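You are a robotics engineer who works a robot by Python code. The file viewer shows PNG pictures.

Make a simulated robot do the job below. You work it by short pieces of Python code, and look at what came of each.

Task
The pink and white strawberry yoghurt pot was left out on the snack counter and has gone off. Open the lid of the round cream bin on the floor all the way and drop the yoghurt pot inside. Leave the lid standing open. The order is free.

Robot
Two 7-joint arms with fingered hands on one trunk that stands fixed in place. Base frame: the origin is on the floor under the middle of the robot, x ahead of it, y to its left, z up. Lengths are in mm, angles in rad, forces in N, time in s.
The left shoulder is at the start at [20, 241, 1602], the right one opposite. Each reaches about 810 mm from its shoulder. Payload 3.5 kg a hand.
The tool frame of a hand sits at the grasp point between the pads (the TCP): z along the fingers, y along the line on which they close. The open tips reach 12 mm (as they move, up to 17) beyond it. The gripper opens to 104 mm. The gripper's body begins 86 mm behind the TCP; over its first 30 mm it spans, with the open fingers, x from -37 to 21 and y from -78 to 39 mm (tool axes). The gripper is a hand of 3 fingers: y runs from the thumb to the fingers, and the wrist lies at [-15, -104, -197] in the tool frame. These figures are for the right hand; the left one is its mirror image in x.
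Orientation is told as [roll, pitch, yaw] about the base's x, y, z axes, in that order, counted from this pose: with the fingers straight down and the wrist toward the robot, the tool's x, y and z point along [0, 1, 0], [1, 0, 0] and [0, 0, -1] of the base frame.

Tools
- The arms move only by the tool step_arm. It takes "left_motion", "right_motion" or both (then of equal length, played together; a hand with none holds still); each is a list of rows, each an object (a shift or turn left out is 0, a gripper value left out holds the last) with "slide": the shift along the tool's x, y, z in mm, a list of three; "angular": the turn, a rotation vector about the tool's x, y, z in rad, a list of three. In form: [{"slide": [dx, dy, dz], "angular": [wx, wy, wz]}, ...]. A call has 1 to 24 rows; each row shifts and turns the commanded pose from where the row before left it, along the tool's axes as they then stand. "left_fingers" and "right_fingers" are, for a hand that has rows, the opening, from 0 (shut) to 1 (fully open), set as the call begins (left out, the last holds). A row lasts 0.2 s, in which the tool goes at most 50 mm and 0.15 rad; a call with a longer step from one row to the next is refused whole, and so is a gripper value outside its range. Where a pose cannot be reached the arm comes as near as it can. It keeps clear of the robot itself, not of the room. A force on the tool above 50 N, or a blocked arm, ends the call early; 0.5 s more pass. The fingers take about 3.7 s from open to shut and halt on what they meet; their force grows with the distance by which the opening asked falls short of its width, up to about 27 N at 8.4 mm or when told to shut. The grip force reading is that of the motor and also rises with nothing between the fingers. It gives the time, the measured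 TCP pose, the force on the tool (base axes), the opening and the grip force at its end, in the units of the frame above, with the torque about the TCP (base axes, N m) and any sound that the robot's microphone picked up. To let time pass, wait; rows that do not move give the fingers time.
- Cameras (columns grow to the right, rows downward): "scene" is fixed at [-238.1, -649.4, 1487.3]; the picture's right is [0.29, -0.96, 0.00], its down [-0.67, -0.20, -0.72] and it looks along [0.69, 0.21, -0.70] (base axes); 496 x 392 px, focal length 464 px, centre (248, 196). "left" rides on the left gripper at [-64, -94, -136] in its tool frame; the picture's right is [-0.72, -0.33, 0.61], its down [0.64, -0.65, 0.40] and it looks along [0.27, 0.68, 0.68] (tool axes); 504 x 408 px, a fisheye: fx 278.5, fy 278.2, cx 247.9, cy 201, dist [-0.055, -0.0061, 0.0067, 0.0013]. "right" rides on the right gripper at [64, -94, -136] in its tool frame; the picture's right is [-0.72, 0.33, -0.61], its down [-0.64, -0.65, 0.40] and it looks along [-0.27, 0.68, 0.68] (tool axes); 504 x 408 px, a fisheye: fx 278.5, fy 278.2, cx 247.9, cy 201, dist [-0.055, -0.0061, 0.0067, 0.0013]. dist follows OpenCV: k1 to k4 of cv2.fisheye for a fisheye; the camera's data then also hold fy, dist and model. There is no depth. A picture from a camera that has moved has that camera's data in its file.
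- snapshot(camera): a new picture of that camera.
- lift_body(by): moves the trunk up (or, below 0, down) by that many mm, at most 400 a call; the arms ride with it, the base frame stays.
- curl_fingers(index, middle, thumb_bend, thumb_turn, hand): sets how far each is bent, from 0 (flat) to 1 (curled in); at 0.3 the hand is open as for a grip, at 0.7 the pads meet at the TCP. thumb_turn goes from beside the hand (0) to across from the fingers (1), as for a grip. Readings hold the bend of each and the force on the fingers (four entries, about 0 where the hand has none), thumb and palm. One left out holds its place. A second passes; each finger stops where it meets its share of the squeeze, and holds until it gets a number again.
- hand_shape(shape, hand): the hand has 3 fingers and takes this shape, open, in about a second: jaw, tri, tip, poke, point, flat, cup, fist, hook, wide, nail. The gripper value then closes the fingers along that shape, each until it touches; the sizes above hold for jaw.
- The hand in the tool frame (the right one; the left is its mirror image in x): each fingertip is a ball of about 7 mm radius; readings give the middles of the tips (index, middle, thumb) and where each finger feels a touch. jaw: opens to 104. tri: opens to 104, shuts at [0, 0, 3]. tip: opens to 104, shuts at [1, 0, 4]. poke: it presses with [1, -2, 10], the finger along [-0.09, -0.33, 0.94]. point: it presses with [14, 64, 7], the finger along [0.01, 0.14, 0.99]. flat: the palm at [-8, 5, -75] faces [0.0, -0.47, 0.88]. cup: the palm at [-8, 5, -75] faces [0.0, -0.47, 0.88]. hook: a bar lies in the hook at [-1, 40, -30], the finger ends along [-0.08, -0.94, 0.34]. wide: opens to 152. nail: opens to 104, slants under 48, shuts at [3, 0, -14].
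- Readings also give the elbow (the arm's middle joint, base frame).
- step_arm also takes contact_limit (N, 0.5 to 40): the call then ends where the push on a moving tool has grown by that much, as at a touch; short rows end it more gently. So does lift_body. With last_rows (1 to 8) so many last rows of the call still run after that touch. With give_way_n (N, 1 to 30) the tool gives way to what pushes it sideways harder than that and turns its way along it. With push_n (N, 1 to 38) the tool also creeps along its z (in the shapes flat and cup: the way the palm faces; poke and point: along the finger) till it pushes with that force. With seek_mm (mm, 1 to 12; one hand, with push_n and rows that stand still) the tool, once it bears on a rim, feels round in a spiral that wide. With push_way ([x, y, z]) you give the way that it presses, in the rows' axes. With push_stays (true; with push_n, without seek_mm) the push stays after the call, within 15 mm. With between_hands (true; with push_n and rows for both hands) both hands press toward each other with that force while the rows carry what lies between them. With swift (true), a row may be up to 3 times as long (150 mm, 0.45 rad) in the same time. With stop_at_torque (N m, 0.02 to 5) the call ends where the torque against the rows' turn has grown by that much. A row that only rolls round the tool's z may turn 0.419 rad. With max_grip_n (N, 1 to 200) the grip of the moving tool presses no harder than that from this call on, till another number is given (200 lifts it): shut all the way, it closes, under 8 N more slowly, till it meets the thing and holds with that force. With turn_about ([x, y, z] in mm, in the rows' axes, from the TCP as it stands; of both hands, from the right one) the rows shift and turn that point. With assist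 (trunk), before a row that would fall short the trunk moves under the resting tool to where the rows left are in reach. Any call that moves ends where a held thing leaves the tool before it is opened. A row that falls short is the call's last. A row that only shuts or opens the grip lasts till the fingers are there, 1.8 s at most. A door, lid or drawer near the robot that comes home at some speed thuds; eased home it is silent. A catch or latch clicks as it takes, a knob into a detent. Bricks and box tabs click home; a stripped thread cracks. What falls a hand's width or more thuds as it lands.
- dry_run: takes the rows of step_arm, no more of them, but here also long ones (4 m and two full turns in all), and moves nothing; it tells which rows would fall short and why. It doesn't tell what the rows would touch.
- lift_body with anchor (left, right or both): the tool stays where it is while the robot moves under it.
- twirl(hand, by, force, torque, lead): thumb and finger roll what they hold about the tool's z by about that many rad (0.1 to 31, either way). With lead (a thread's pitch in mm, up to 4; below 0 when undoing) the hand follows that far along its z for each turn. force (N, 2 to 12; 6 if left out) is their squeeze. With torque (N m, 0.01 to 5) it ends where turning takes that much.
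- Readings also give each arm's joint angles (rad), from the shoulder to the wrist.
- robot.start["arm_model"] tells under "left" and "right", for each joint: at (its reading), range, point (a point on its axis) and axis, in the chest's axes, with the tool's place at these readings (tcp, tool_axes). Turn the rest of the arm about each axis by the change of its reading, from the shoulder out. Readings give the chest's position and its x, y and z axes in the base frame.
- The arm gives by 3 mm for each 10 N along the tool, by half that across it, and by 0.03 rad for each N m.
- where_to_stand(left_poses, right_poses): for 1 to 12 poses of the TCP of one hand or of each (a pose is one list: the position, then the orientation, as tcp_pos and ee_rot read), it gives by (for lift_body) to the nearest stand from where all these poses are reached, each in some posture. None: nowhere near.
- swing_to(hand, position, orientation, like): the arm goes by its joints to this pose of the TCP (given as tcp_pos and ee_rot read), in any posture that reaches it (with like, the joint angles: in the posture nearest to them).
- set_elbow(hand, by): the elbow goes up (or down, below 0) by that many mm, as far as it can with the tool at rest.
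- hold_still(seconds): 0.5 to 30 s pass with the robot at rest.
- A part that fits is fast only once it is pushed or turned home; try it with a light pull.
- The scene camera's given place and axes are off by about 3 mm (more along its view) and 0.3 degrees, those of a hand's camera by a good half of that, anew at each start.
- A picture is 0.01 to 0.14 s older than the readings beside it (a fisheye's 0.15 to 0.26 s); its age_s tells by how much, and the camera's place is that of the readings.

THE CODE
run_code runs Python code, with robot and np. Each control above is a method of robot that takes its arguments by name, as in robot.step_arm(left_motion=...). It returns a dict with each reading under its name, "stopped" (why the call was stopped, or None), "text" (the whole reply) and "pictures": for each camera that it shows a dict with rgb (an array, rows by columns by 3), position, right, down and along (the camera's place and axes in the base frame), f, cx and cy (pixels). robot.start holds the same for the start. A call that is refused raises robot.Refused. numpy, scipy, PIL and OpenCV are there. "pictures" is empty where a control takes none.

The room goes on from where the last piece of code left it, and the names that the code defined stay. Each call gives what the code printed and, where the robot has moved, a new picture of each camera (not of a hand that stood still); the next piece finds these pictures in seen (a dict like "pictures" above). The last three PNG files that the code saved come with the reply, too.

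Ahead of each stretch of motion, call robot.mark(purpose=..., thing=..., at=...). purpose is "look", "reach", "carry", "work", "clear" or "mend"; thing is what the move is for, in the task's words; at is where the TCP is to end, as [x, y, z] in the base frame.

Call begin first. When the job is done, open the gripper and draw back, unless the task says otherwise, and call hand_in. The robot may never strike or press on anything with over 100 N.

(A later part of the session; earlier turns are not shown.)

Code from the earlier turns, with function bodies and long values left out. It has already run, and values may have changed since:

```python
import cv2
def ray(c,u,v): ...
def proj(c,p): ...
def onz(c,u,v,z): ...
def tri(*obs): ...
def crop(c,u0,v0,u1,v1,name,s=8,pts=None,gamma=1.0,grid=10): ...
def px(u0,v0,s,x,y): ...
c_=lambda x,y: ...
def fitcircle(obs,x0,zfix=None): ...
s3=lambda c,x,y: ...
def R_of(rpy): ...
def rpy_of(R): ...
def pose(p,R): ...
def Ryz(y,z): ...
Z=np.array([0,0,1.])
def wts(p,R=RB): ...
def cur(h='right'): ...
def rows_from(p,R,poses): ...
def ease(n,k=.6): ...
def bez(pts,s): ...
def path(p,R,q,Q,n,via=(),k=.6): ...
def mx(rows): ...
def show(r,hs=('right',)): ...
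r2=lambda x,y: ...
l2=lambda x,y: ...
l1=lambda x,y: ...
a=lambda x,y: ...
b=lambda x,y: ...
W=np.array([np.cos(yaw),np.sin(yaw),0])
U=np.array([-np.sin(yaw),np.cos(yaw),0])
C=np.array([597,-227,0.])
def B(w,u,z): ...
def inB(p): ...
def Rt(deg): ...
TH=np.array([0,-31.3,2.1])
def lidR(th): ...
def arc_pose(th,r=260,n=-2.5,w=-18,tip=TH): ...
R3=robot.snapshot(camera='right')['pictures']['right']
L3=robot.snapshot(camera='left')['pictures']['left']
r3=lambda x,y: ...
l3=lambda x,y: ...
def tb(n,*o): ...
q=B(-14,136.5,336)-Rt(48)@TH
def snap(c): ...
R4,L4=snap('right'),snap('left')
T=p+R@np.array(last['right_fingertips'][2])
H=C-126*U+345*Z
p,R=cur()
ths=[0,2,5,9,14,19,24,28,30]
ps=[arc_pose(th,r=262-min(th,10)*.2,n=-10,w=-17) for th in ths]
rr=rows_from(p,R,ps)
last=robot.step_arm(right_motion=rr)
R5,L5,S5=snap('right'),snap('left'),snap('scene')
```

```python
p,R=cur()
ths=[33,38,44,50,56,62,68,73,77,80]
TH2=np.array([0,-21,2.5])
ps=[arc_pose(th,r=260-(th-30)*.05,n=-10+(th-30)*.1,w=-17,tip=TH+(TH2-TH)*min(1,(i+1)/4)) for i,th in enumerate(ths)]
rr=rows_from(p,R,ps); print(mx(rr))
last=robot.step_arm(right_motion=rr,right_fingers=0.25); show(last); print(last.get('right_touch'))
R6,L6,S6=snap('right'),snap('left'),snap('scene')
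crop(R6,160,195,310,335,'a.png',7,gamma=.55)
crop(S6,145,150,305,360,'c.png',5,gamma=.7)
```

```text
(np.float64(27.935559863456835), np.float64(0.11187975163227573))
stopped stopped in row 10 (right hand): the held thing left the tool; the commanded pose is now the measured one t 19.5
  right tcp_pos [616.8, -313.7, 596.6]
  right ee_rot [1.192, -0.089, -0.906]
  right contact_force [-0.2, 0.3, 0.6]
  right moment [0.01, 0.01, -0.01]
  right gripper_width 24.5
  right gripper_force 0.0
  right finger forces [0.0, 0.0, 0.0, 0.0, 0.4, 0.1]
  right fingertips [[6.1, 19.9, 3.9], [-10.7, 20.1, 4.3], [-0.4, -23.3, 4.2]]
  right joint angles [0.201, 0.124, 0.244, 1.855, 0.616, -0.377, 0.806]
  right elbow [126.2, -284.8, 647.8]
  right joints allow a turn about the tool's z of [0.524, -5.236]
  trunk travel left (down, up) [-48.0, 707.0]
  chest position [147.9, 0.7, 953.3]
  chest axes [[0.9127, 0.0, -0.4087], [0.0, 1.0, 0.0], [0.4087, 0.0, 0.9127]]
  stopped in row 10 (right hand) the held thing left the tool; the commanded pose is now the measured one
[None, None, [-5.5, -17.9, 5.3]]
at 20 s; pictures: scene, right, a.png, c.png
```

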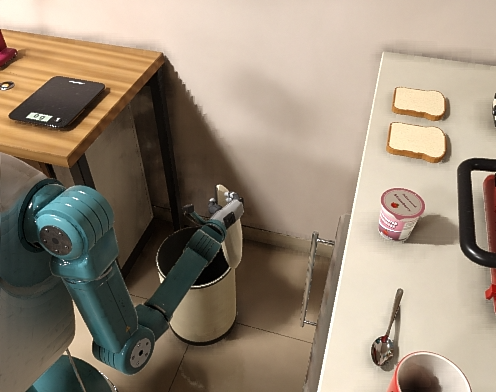

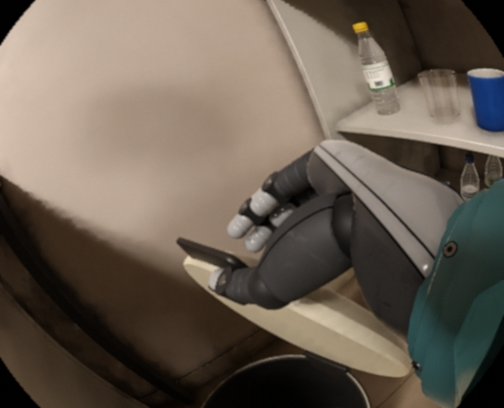

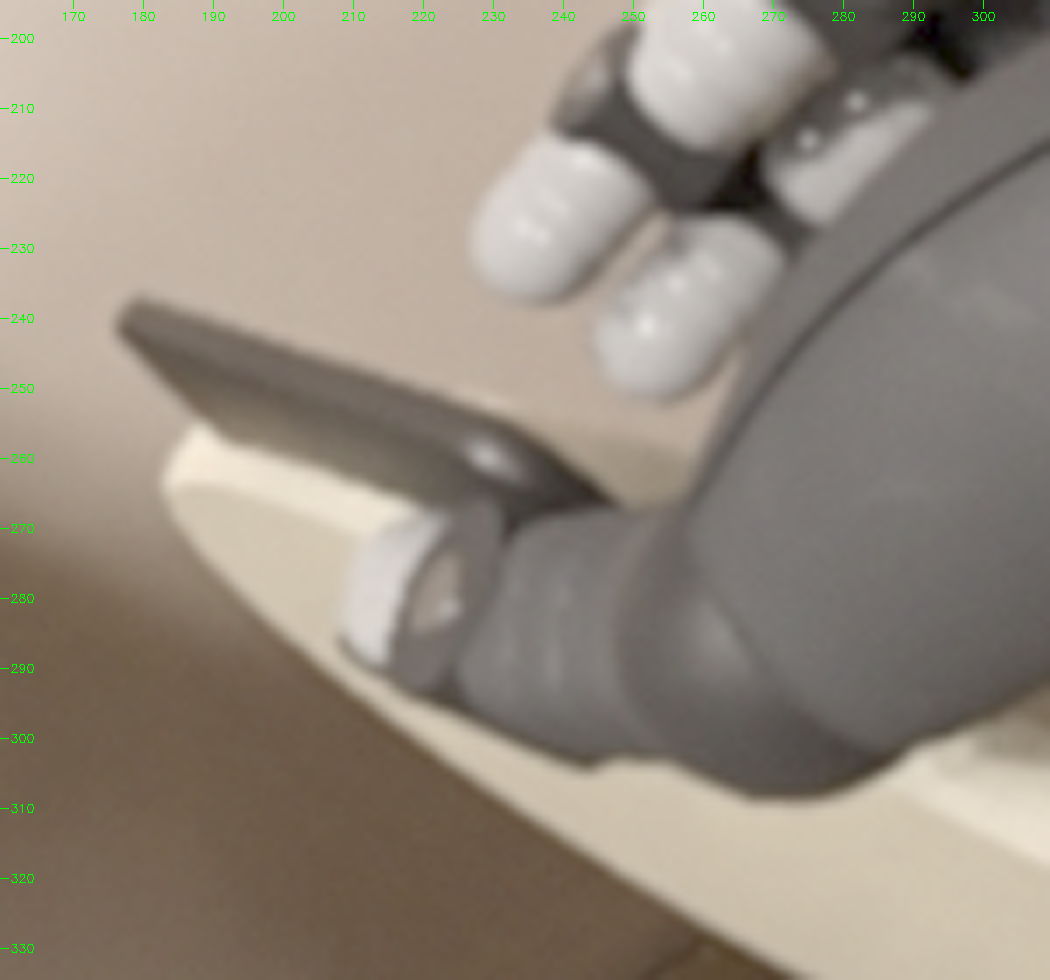

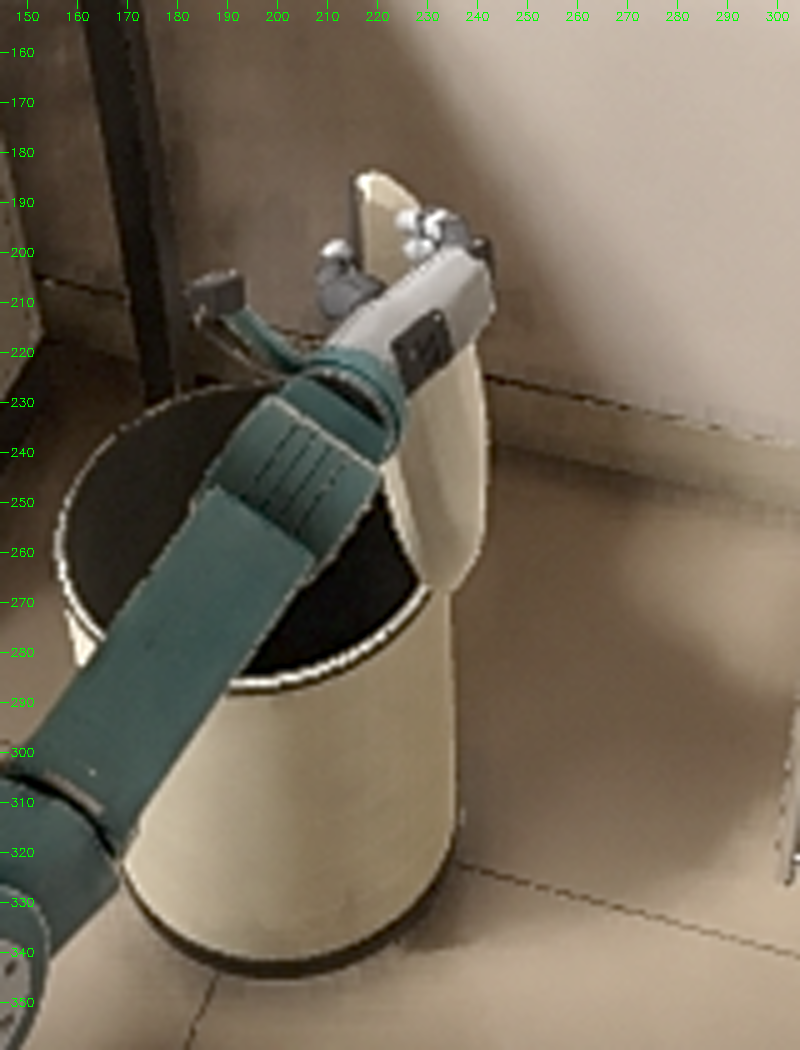

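```python
def thumb_polar():
    p,R=cur(); T=p+R@np.array(last['right_fingertips'][2]); d=T-H
    return np.round([d@W,np.hypot(d@U,d@Z),np.degrees(np.arctan2(d@Z,d@U))],1)
print(thumb_polar())
p,R=cur()
TH2=np.array([0,-22,3.5])
ths=np.arange(81,101,1.2)
ps=[arc_pose(th,r=258.5,n=-5,w=-16,tip=TH2) for th in ths]
rr=rows_from(p,R,ps); print(mx(rr))
last=robot.step_arm(right_motion=rr,contact_limit=2.5); show(last); print(last.get('right_touch'),thumb_polar())
R7,L7,S7=snap('right'),snap('left'),snap('scene')
crop(R7,160,195,310,335,'a.png',7,gamma=.55)
crop(S7,145,150,305,360,'c.png',5,gamma=.7)
```

```text
[-15.8 255.   76.1]
(np.float64(15.472062332911179), np.float64(0.05084168823937686))
stopped stopped in row 14 (right hand): the force on the tool changed by as much as was asked; the commanded pose now lies on the row's line, as far along as the tool got t 23.4
  right tcp_pos [641.5, -381.3, 601.6]
  right ee_rot [1.097, 0.178, -1.014]
  right contact_force [-1.1, 2.4, 0.1]
  right moment [0.01, 0.01, 0.02]
  right gripper_width 26.0
  right gripper_force 0.0
  right finger forces [0.0, 0.0, 0.0, 0.0, 2.7, 0.0]
  right fingertips [[6.1, 19.9, 3.9], [-10.7, 20.1, 4.3], [0.4, -21.4, 2.9]]
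  right joint angles [0.351, 0.271, 0.314, 1.808, 0.489, -0.742, 1.203]
  right elbow [174.3, -329.7, 655.4]
  right joints allow a turn about the tool's z of [2.793, -2.618]
  trunk travel left (down, up) [-47.0, 707.0]
  chest position [148.0, 0.8, 953.0]
  chest axes [[0.9126, 0.0, -0.409], [0.0, 1.0, -0.0001], [0.409, 0.0001, 0.9126]]
  stopped in row 14 (right hand) the force on the tool changed by as much as was asked; the commanded pose now lies on the row's line, as far along as the tool got
[None, None, [-0.1, -15.8, 2.7]] [-15.1 259.7  92.8]
at 23 s; pictures: scene, right, a.png, c.png
```

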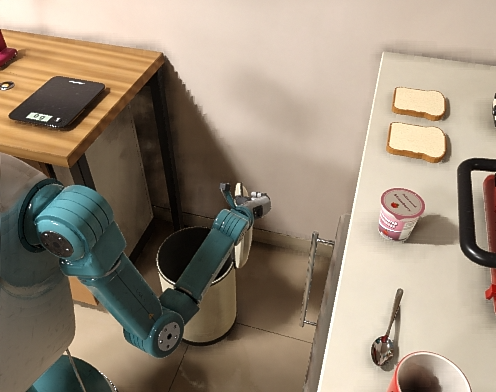

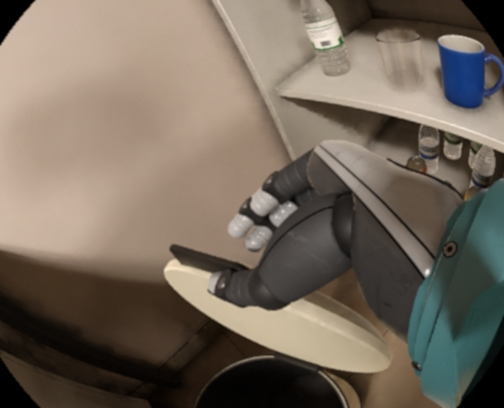

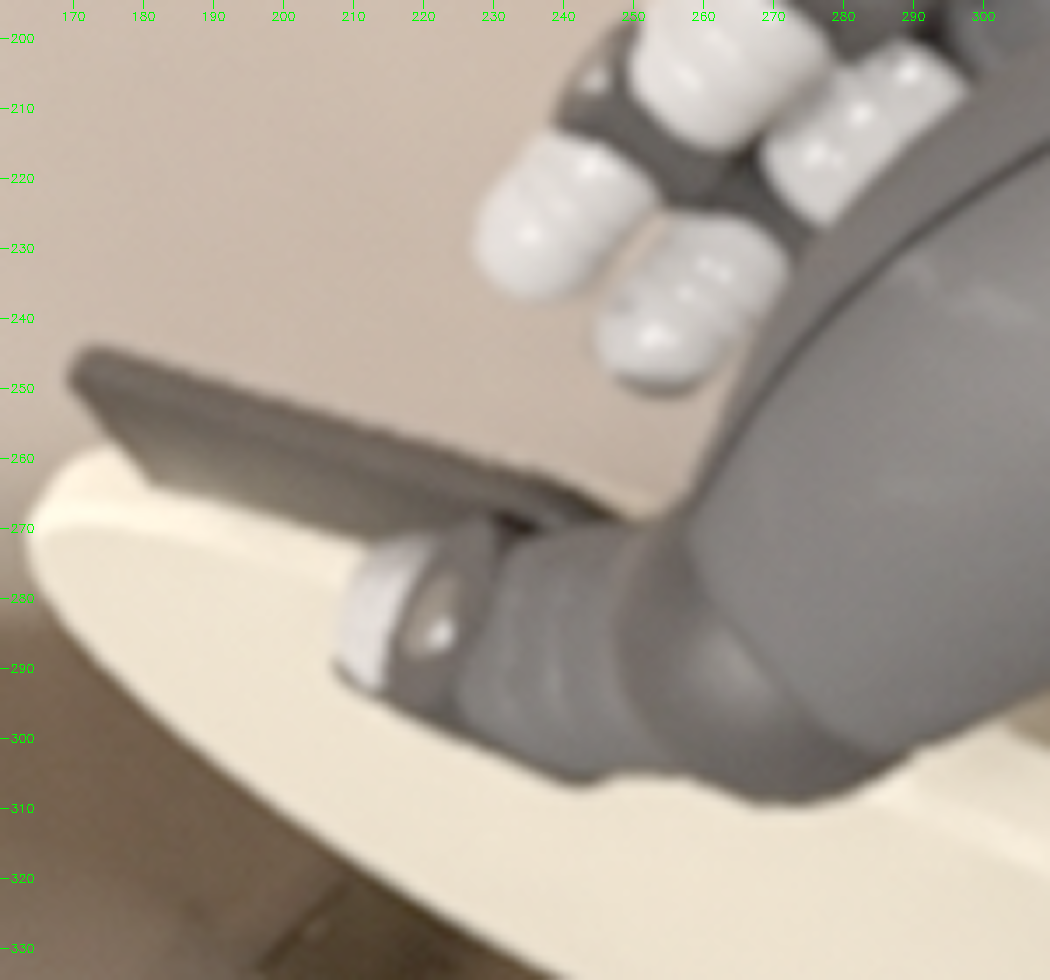

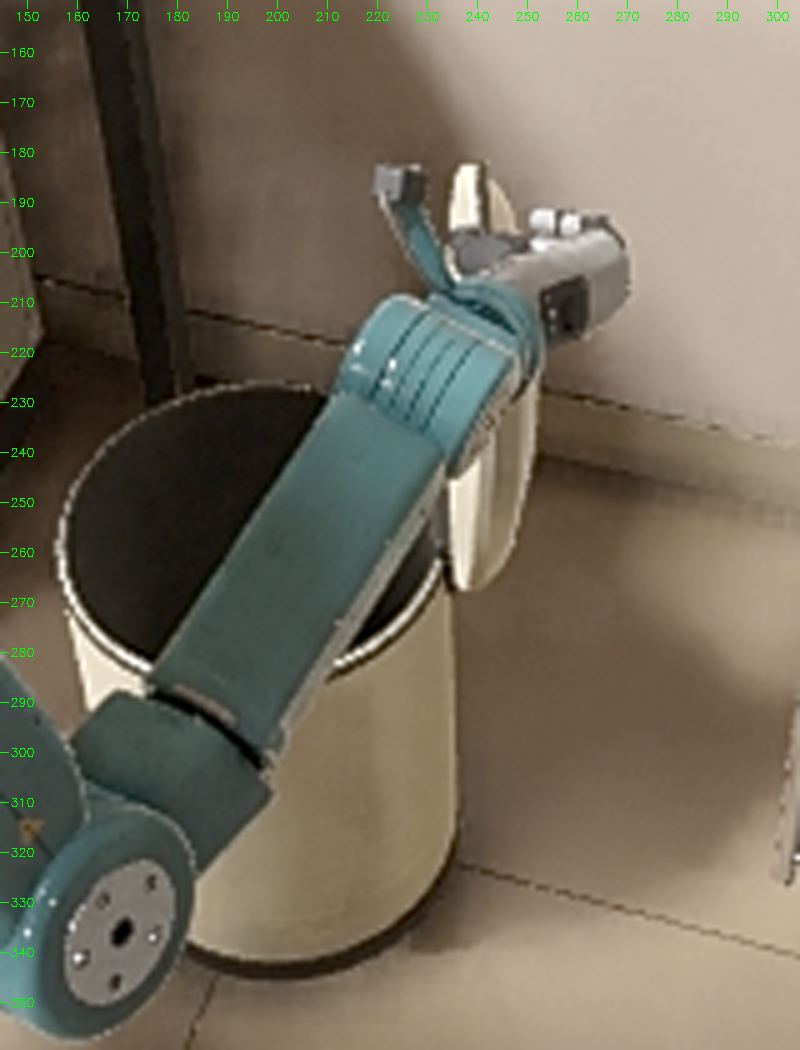

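```python
def shift(A,Bc,box):
    u0,v0,u1,v1=box
    g=lambda c:cv2.cvtColor(c['rgb'],cv2.COLOR_RGB2GRAY)[v0:v1,u0:u1].astype(np.float32)
    M=np.eye(2,3,dtype=np.float32)
    cc,M=cv2.findTransformECC(g(A),g(Bc),M,cv2.MOTION_TRANSLATION,(3,100,1e-6),None,3); return M[:,2].round(2),round(cc,3)
for n,bx in dict(rim=(215,65,275,105),pedal=(300,170,355,205),leg=(305,220,340,255)).items(): print(n,shift(L6,L7,bx),shift(L5,L7,bx))
print(shift(S6,S7,(152,232,180,275)))
crop(L6,200,0,400,210,'a.png',4,gamma=.6);crop(L7,200,0,400,210,'b.png',4,gamma=.6)
crop(R7,180,300,400,408,'c.png',5,gamma=.5)
```

```text
rim (array([ 0.2 , -0.27], dtype=float32), 0.995) (array([ 0.3 , -0.27], dtype=float32), 0.992)
pedal (array([ 0.71, -0.23], dtype=float32), 0.989) (array([ 0.74, -0.19], dtype=float32), 0.989)
leg (array([-0.05,  0.01], dtype=float32), 1.0) (array([-0.03,  0.  ], dtype=float32), 1.0)
(array([0.16, 0.26], dtype=float32), 0.88)
at 23 s; pictures: a.png, b.png, c.png
```

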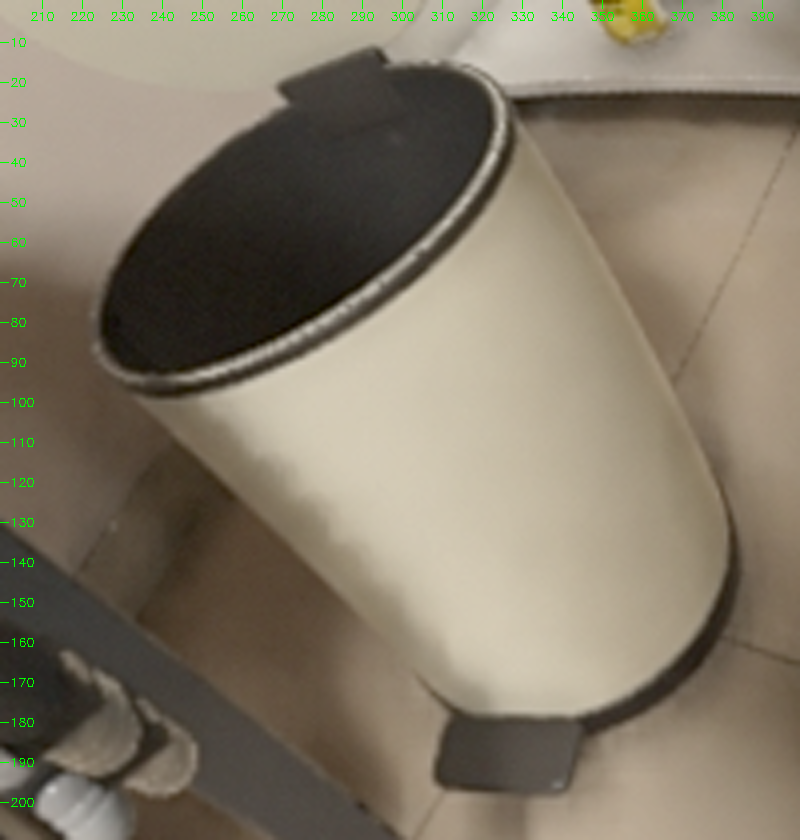

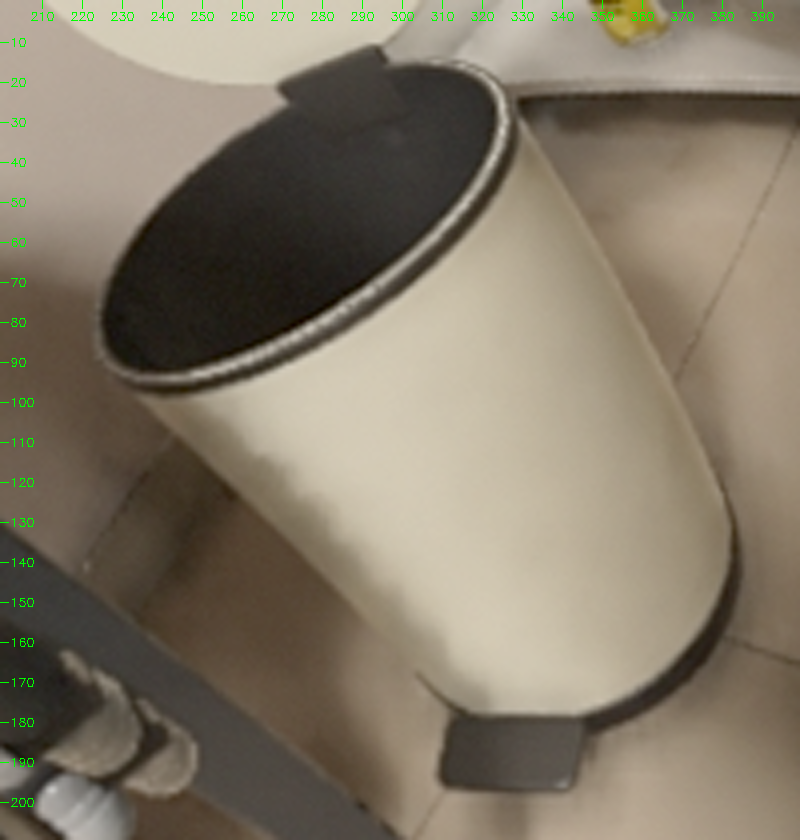

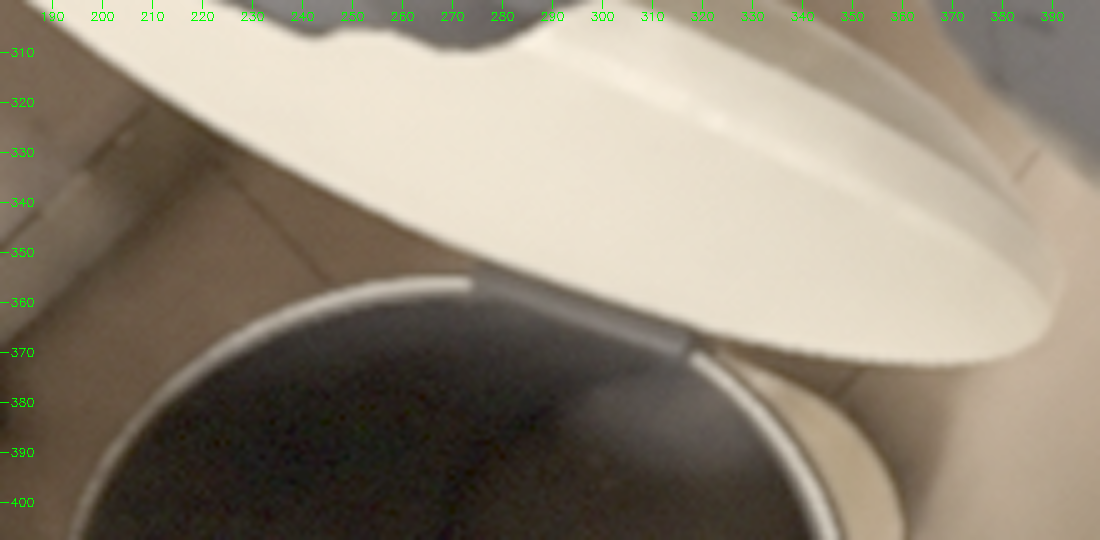

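```python
p,R=cur()
q=p+8*U+45*Z-35*W
robot.mark(purpose='clear',thing='lid of the round cream bin',at=[float(x) for x in q.round()])
ps=[(p+3*U+.5*Z,R),(p+6.5*U+3*Z-1*W,R),(p+8*U+10*Z-5*W,R),(p+8*U+22*Z-14*W,R),(p+8*U+36*Z-26*W,R),(q,R)]
last=robot.step_arm(right_motion=rows_from(p,R,ps)); show(last)
R8,L8,S8=snap('right'),snap('left'),snap('scene')
crop(S8,145,150,305,360,'c.png',5,gamma=.7)
for n,bx in dict(rim=(215,65,275,105),pedal=(300,170,355,205),lid=(205,0,262,30)).items(): print(n,shift(L7,L8,bx))
```

```text
stopped None t 25.1
  right tcp_pos [607.0, -388.0, 646.1]
  right ee_rot [1.09, 0.189, -1.027]
  right contact_force [-0.4, 0.2, -0.1]
  right moment [0.0, 0.0, 0.02]
  right gripper_width 25.0
  right gripper_force 0.1
  right finger forces [0.1, 0.0, 0.1, 0.0, 0.1, 0.0]
  right fingertips [[6.1, 19.9, 3.9], [-10.7, 20.1, 4.3], [0.6, -21.2, 3.1]]
  right joint angles [0.271, 0.288, 0.398, 2.026, 0.508, -0.908, 1.267]
  right elbow [149.2, -336.9, 660.0]
  right joints allow a turn about the tool's z of [2.269, -5.934]
  trunk travel left (down, up) [-47.0, 707.0]
  chest position [148.1, 0.7, 953.0]
  chest axes [[0.9125, 0.0, -0.4091], [0.0, 1.0, 0.0], [0.4091, 0.0, 0.9125]]
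rim (array([-0.01,  0.01], dtype=float32), 0.999)
pedal (array([0.06, 0.  ], dtype=float32), 0.999)
lid (array([ 0.02, -0.02], dtype=float32), 0.999)
at 25 s; pictures: scene, right, c.png
```

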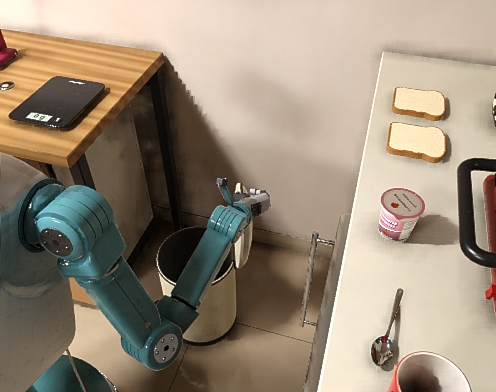

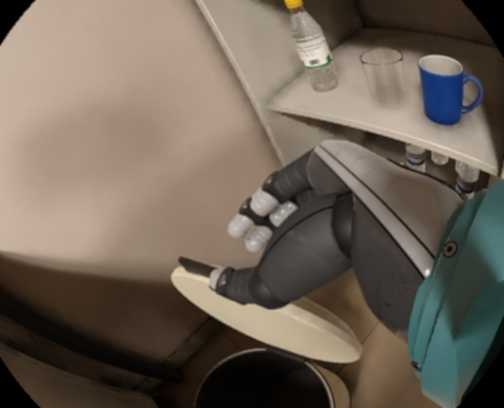

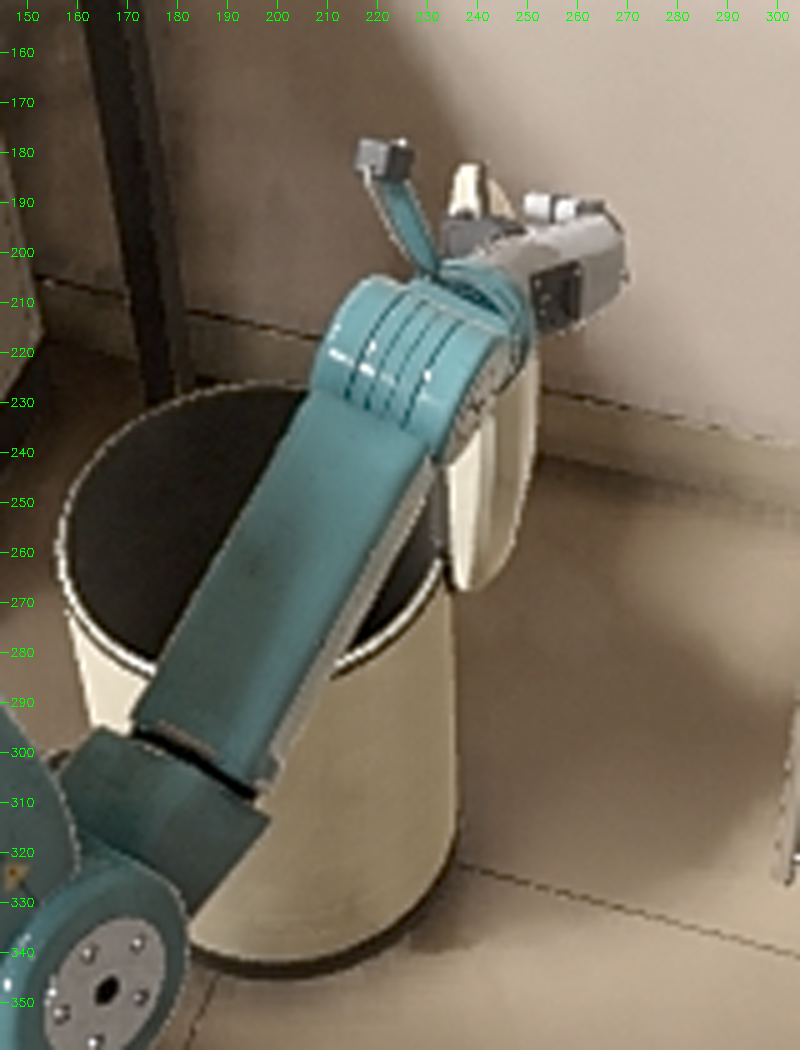

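```python
robot.mark(purpose='reach',thing='strawberry yoghurt pot',at=[340,-735,940])
last=robot.lift_body(by=300); show(last)
S9=snap('scene'); crop(S9,145,150,305,360,'c.png',5,gamma=.7)
pot=np.array([340.1,-735.3,940.])
Rg=R_of([0,-0.12,-0.5])
print(Rg, 'wrist',pot+Rg@[-15,-104,-197],'knuckle',pot+Rg@[-28,74,-50],'cam',pot+Rg@[64,-94,-136])
p,R=cur()
q=pot-Rg[:,2]*65
ps=path(p,R,q,Rg,15,via=[p+[-60,-110,90],q+[30,50,70]])
for a_,b_ in ps: print(a_.round(), (a_+b_@[-15,-104,-197]).round())
rr=rows_from(p,R,ps); print(mx(rr))
print(robot.dry_run(right_motion=rows_from(p,R,ps+[(pot,Rg)]))['text'])
```

```text
stopped None t 29.3
  right tcp_pos [605.7, -387.5, 946.2]
  right ee_rot [1.092, 0.189, -1.022]
  right contact_force [-0.4, -0.5, 0.1]
  right moment [0.04, -0.01, 0.02]
  right gripper_width 25.0
  right gripper_force 0.1
  right finger forces [0.1, 0.0, 0.0, 0.0, 0.0, 0.0]
  right fingertips [[6.1, 19.9, 3.9], [-10.7, 20.1, 4.3], [0.6, -21.2, 3.1]]
  right joint angles [0.349, 0.18, 0.372, 1.62, 0.407, -0.892, 1.075]
  right elbow [155.9, -305.9, 975.2]
  trunk travel left (down, up) [-347.0, 407.0]
  chest position [34.1, -0.2, 1253.4]
  chest axes [[0.9957, 0.0, -0.0923], [0.0, 1.0, 0.0], [0.0923, 0.0, 0.9957]]
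[[ 0.479  0.871  0.105]
 [ 0.878 -0.476 -0.057]
 [ 0.     0.12  -0.993]] wrist [ 221.6   -687.656 1123.133] knuckle [ 385.897 -792.225  998.499] cam [ 274.596 -626.587 1063.769]
[ 599. -399.  955.] [ 401. -419. 1055.]
[ 589. -416.  967.] [ 393. -436. 1074.]
[ 573. -438.  981.] [ 382. -458. 1095.]
[ 554. -465.  996.] [ 368. -483. 1119.]
[ 530. -496. 1010.] [ 350. -511. 1142.]
[ 502. -530. 1022.] [ 330. -541. 1163.]
[ 473. -565. 1032.] [ 308. -571. 1182.]
[ 444. -599. 1038.] [ 286. -599. 1196.]
[ 416. -631. 1041.] [ 265. -624. 1206.]
[ 391. -660. 1039.] [ 248. -644. 1210.]
[ 370. -684. 1035.] [ 234. -661. 1210.]
[ 355. -703. 1028.] [ 224. -672. 1207.]
[ 344. -717. 1020.] [ 218. -679. 1201.]
[ 337. -726. 1011.] [ 216. -682. 1194.]
[ 333. -732. 1005.] [ 215. -684. 1188.]
(np.float64(46.45324972934001), np.float64(0.10814969405855444))
every row is in reach
right fingertips at the last pose, as now bent (base frame): [[361.0, -740.0, 940.0], [353.0, -755.0, 940.0], [322.0, -726.0, 936.0]]
at 29 s; pictures: scene, right, left, c.png
```

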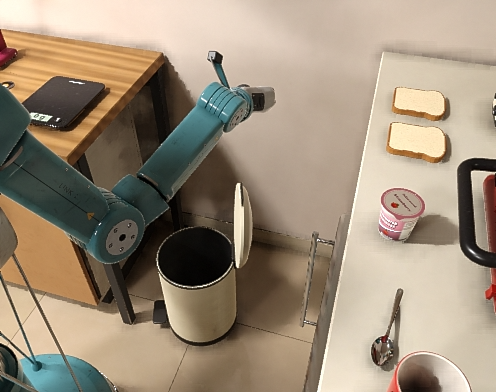

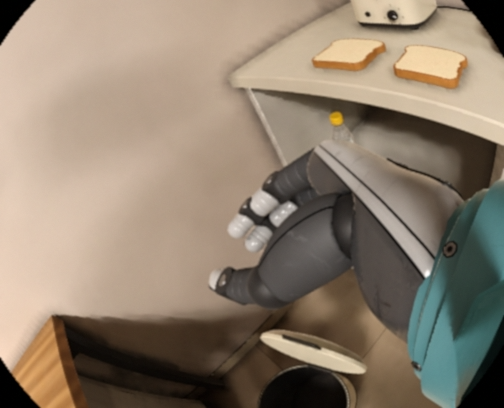

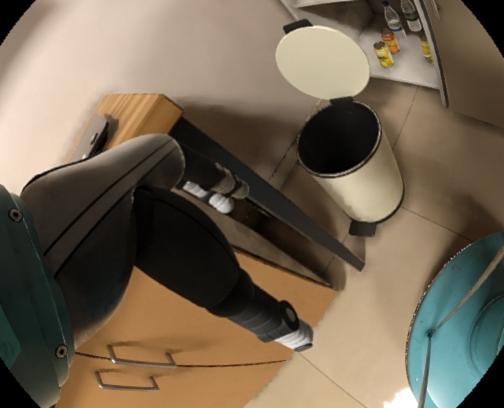

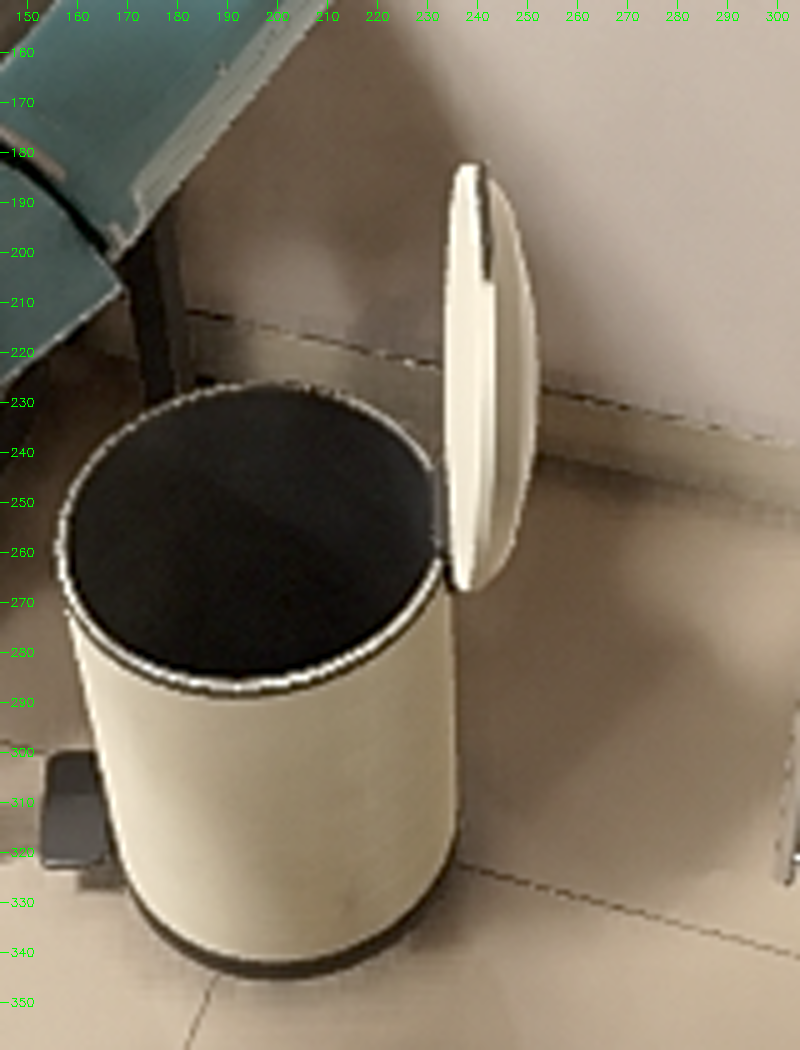

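```python
Rg=R_of([-0.2,0,-0.1])
pot=np.array([340.1,-733.5,944.])
p,R=cur()
q=pot-Rg[:,2]*62
ps=path(p,R,q,Rg,15,via=[p+[-60,-110,90],q+[30,50,70]])
rr=rows_from(p,R,ps); print(mx(rr))
d=robot.dry_run(right_motion=rows_from(p,R,ps+[(pot,Rg)]))['text'];print(d)
if d.startswith('every row'):
    last=robot.step_arm(right_motion=rr,right_fingers=0.95); show(last)
    R10,S10=snap('right'),snap('scene')
    rim=[[340.1+34.5*np.cos(t),-735.4+34.5*np.sin(t),962.4] for t in np.linspace(0,6.28,24)]
    p,R=cur(); tips=[p+R@np.array(t) for t in last['right_fingertips']]
    crop(R10,90,150,330,370,'a.png',4,pts=rim+tips,gamma=.7,grid=20)
    crop(S10,330,90,496,270,'b.png',5,pts=rim+tips,gamma=.8)
```

```text
(np.float64(44.87086111851682), np.float64(0.14092816952755385))
every row is in reach
right fingertips at the last pose, as now bent (base frame): [[361.0, -731.0, 940.0], [359.0, -748.0, 944.0], [320.0, -733.0, 943.0]]
stopped None t 32.7
  right tcp_pos [340.5, -720.1, 1006.2]
  right ee_rot [-0.203, 0.006, -0.096]
  right contact_force [0.2, 0.4, 0.4]
  right moment [-0.02, -0.01, 0.03]
  right gripper_width 96.2
  right gripper_force 0.0
  right finger forces [0.1, 0.0, 0.0, 0.0, 0.0, 0.0]
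  right fingertips [[6.0, 57.1, 2.9], [-11.0, 56.5, 4.3], [0.5, -58.1, 2.3]]
  right joint angles [-0.119, 1.03, 0.857, 1.365, 1.052, -1.319, -0.604]
  right elbow [41.6, -511.0, 1115.3]
  right joints allow a turn about the tool's z of [2.967, -0.698]
  trunk travel left (down, up) [-347.0, 407.0]
  chest position [34.2, -0.1, 1253.4]
  chest axes [[0.9957, 0.0, -0.0924], [0.0, 1.0, -0.0001], [0.0924, 0.0001, 0.9957]]
at 33 s; pictures: scene, right, a.png, b.png
```

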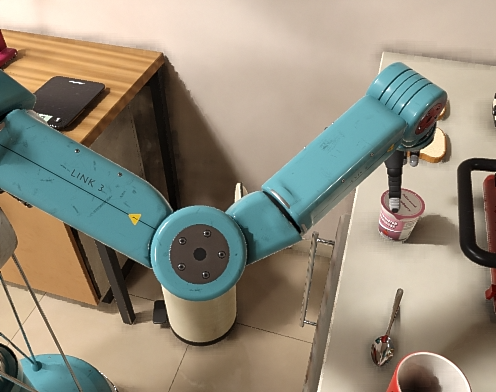

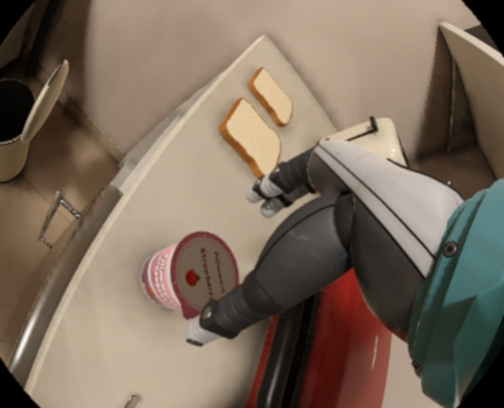

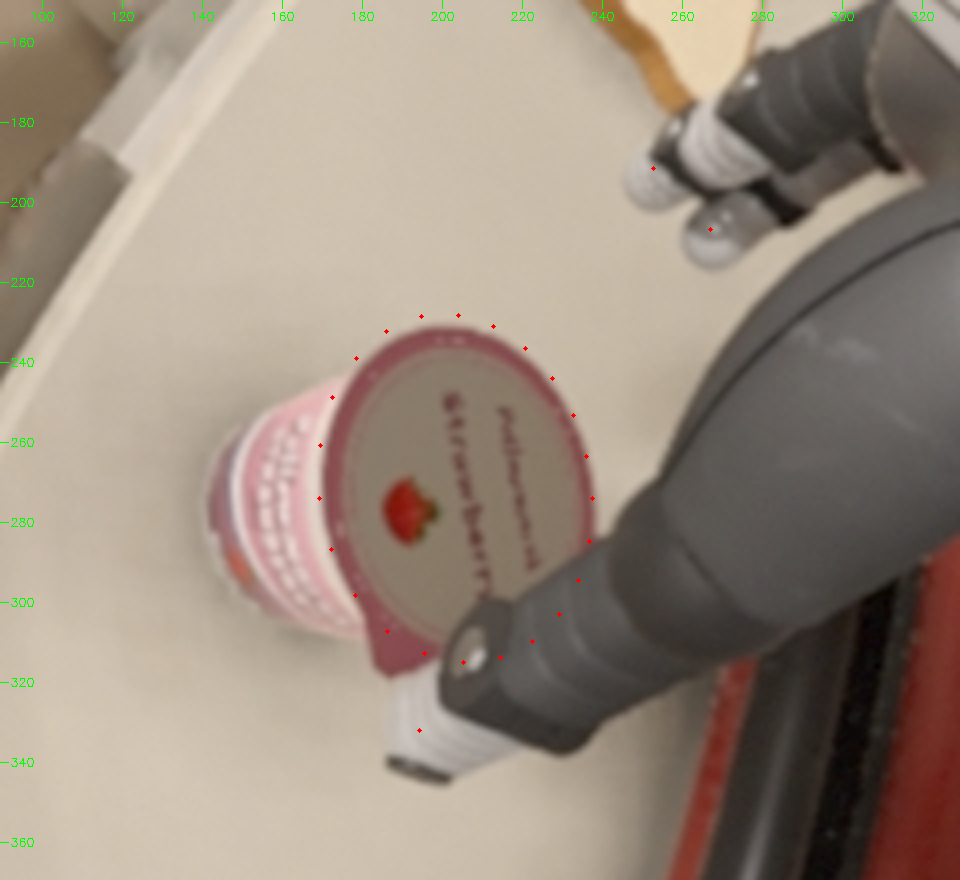

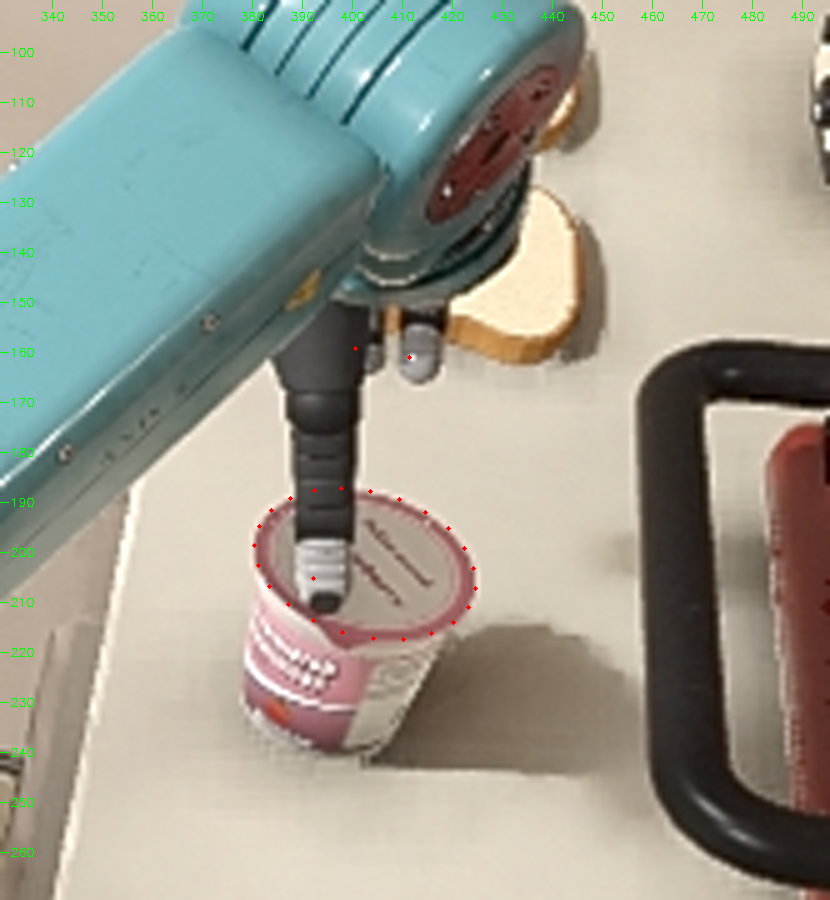

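```python
p,R=cur()
pot=np.array([339.5,-733,943.])
last=robot.step_arm(right_motion=rows_from(p,R,path(p,R,pot,Rg,5))); show(last)
if not last['stopped'] and np.linalg.norm(last['right_contact_force'])<2.5:
    last=robot.step_arm(right_motion=[{}],right_fingers=0.0,max_grip_n=10); show(last); print(last.get('right_touch'))
```

```text
stopped None t 34.1
  right tcp_pos [341.8, -735.2, 942.4]
  right ee_rot [-0.197, -0.002, -0.101]
  right contact_force [-0.6, 0.2, -0.1]
  right moment [-0.02, 0.01, 0.01]
  right gripper_width 96.2
  right gripper_force 0.0
  right finger forces [0.1, 0.0, 0.1, 0.0, 0.1, 0.1]
  right fingertips [[6.0, 57.1, 2.9], [-11.0, 56.5, 4.3], [0.5, -58.1, 2.3]]
  right joint angles [-0.068, 0.97, 0.761, 1.21, 1.056, -1.169, -0.728]
  right elbow [49.6, -502.3, 1094.6]
  right joints allow a turn about the tool's z of [2.618, -0.698]
  trunk travel left (down, up) [-347.0, 407.0]
  chest position [34.3, -0.2, 1253.4]
  chest axes [[0.9957, 0.0, -0.0925], [0.0, 1.0, 0.0], [0.0925, 0.0, 0.9957]]
stopped None t 37.4
  right tcp_pos [341.8, -735.3, 942.2]
  right ee_rot [-0.197, -0.004, -0.101]
  right contact_force [0.8, 0.2, -0.1]
  right moment [-0.03, -0.07, 0.0]
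  right gripper_width 52.3
  right gripper_force 10.0
  right finger forces [6.7, 4.0, 0.0, 0.1, 10.0, 0.0]
  right fingertips [[5.4, 26.9, 3.2], [-10.9, 25.7, 4.1], [0.6, -42.2, 2.5]]
  right joint angles [-0.068, 0.969, 0.763, 1.211, 1.056, -1.168, -0.728]
  right elbow [50.5, -500.9, 1095.5]
  right joints allow a turn about the tool's z of [2.618, -0.698]
  trunk travel left (down, up) [-347.0, 407.0]
  chest position [34.2, -0.3, 1253.4]
  chest axes [[0.9957, 0.0, -0.0924], [0.0, 1.0, 0.0001], [0.0924, -0.0001, 0.9957]]
[[5.7, 23.1, 3.2], [-9.7, 20.2, 3.7], [0.2, -39.7, -25.7]]
at 37 s; pictures: scene, right
```

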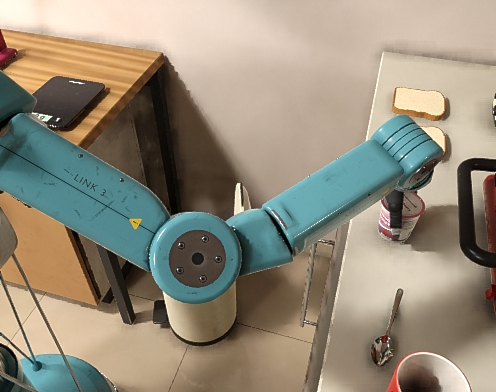

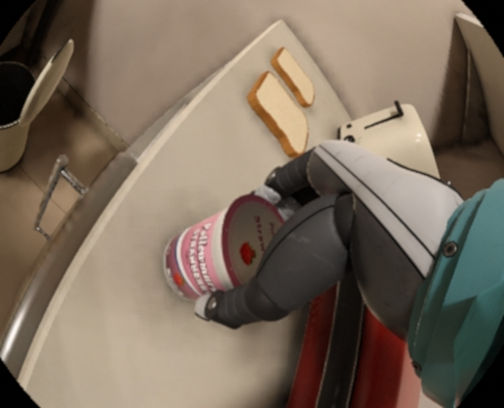

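```python
R11,S11=snap('right'),snap('scene')
p,R=cur(); tips=[p+R@np.array(t) for t in last['right_fingertips']]
base=[[340+27*np.cos(t),-735+27*np.sin(t),898] for t in np.linspace(0,6.28,24)]
crop(R11,140,150,330,350,'a.png',5,pts=rim+tips+base,gamma=.7,grid=20)
crop(S11,350,160,450,260,'b.png',9,pts=rim+tips+base,gamma=.7)
```

```text
at 37 s; pictures: a.png, b.png
```

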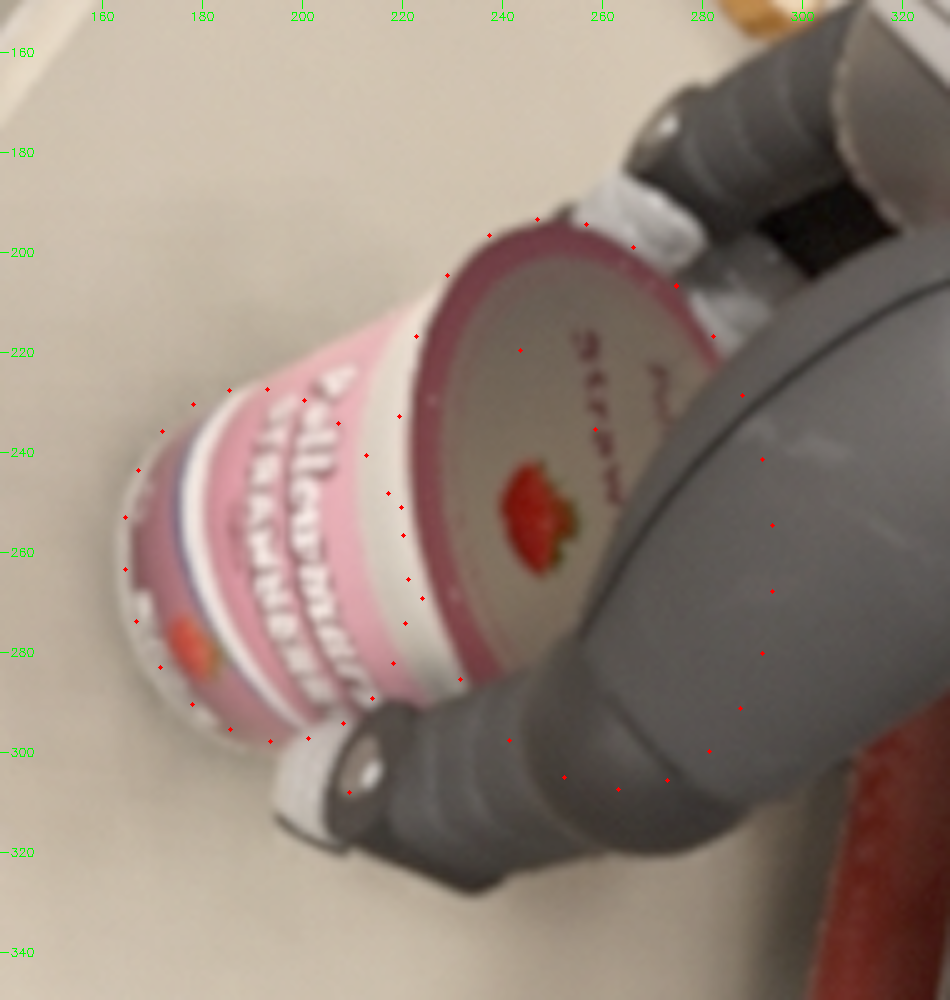

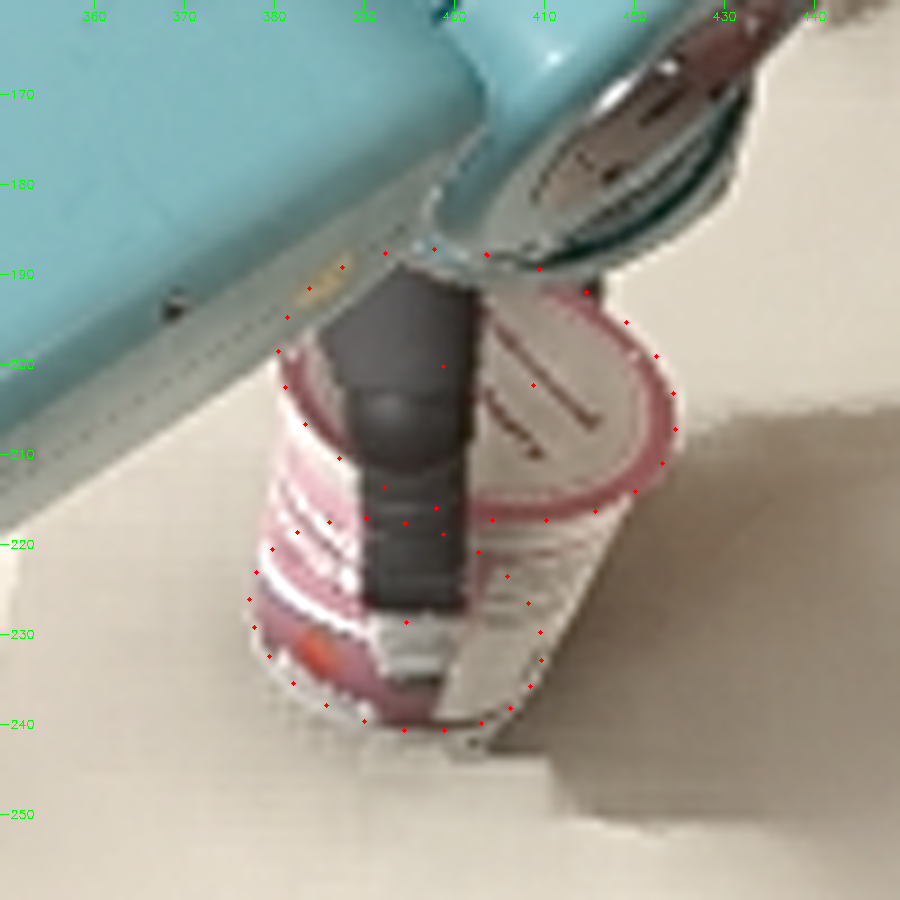

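```python
robot.mark(purpose='carry',thing='strawberry yoghurt pot',at=[595,-222,320])
p,R=cur()
last=robot.step_arm(right_motion=rows_from(p,R,path(p,R,p+[0,8,45],R,5))); show(last); print(last.get('right_touch'))
R12=snap('right'); crop(R12,140,150,330,350,'a.png',5,gamma=.7,grid=20)
```

```text
stopped None t 38.9
  right tcp_pos [342.1, -727.7, 987.5]
  right ee_rot [-0.199, -0.002, -0.101]
  right contact_force [1.6, 0.1, -1.1]
  right moment [-0.01, -0.02, -0.02]
  right gripper_width 52.2
  right gripper_force 10.4
  right finger forces [6.3, 4.3, 0.0, 0.0, 10.4, 0.0]
  right fingertips [[5.4, 26.9, 3.2], [-10.3, 25.4, 3.9], [0.6, -42.2, 2.5]]
  right joint angles [-0.105, 1.009, 0.834, 1.316, 1.054, -1.272, -0.644]
  right elbow [45.7, -510.3, 1110.2]
  right joints allow a turn about the tool's z of [2.793, -0.698]
  trunk travel left (down, up) [-347.0, 407.0]
  chest position [34.2, -0.4, 1253.4]
  chest axes [[0.9957, 0.0, -0.0924], [0.0, 1.0, 0.0002], [0.0924, -0.0002, 0.9957]]
[[5.9, 22.7, 2.2], [-10.3, 21.1, 2.7], [-1.3, -38.9, -25.4]]
at 39 s; pictures: scene, right, a.png
```

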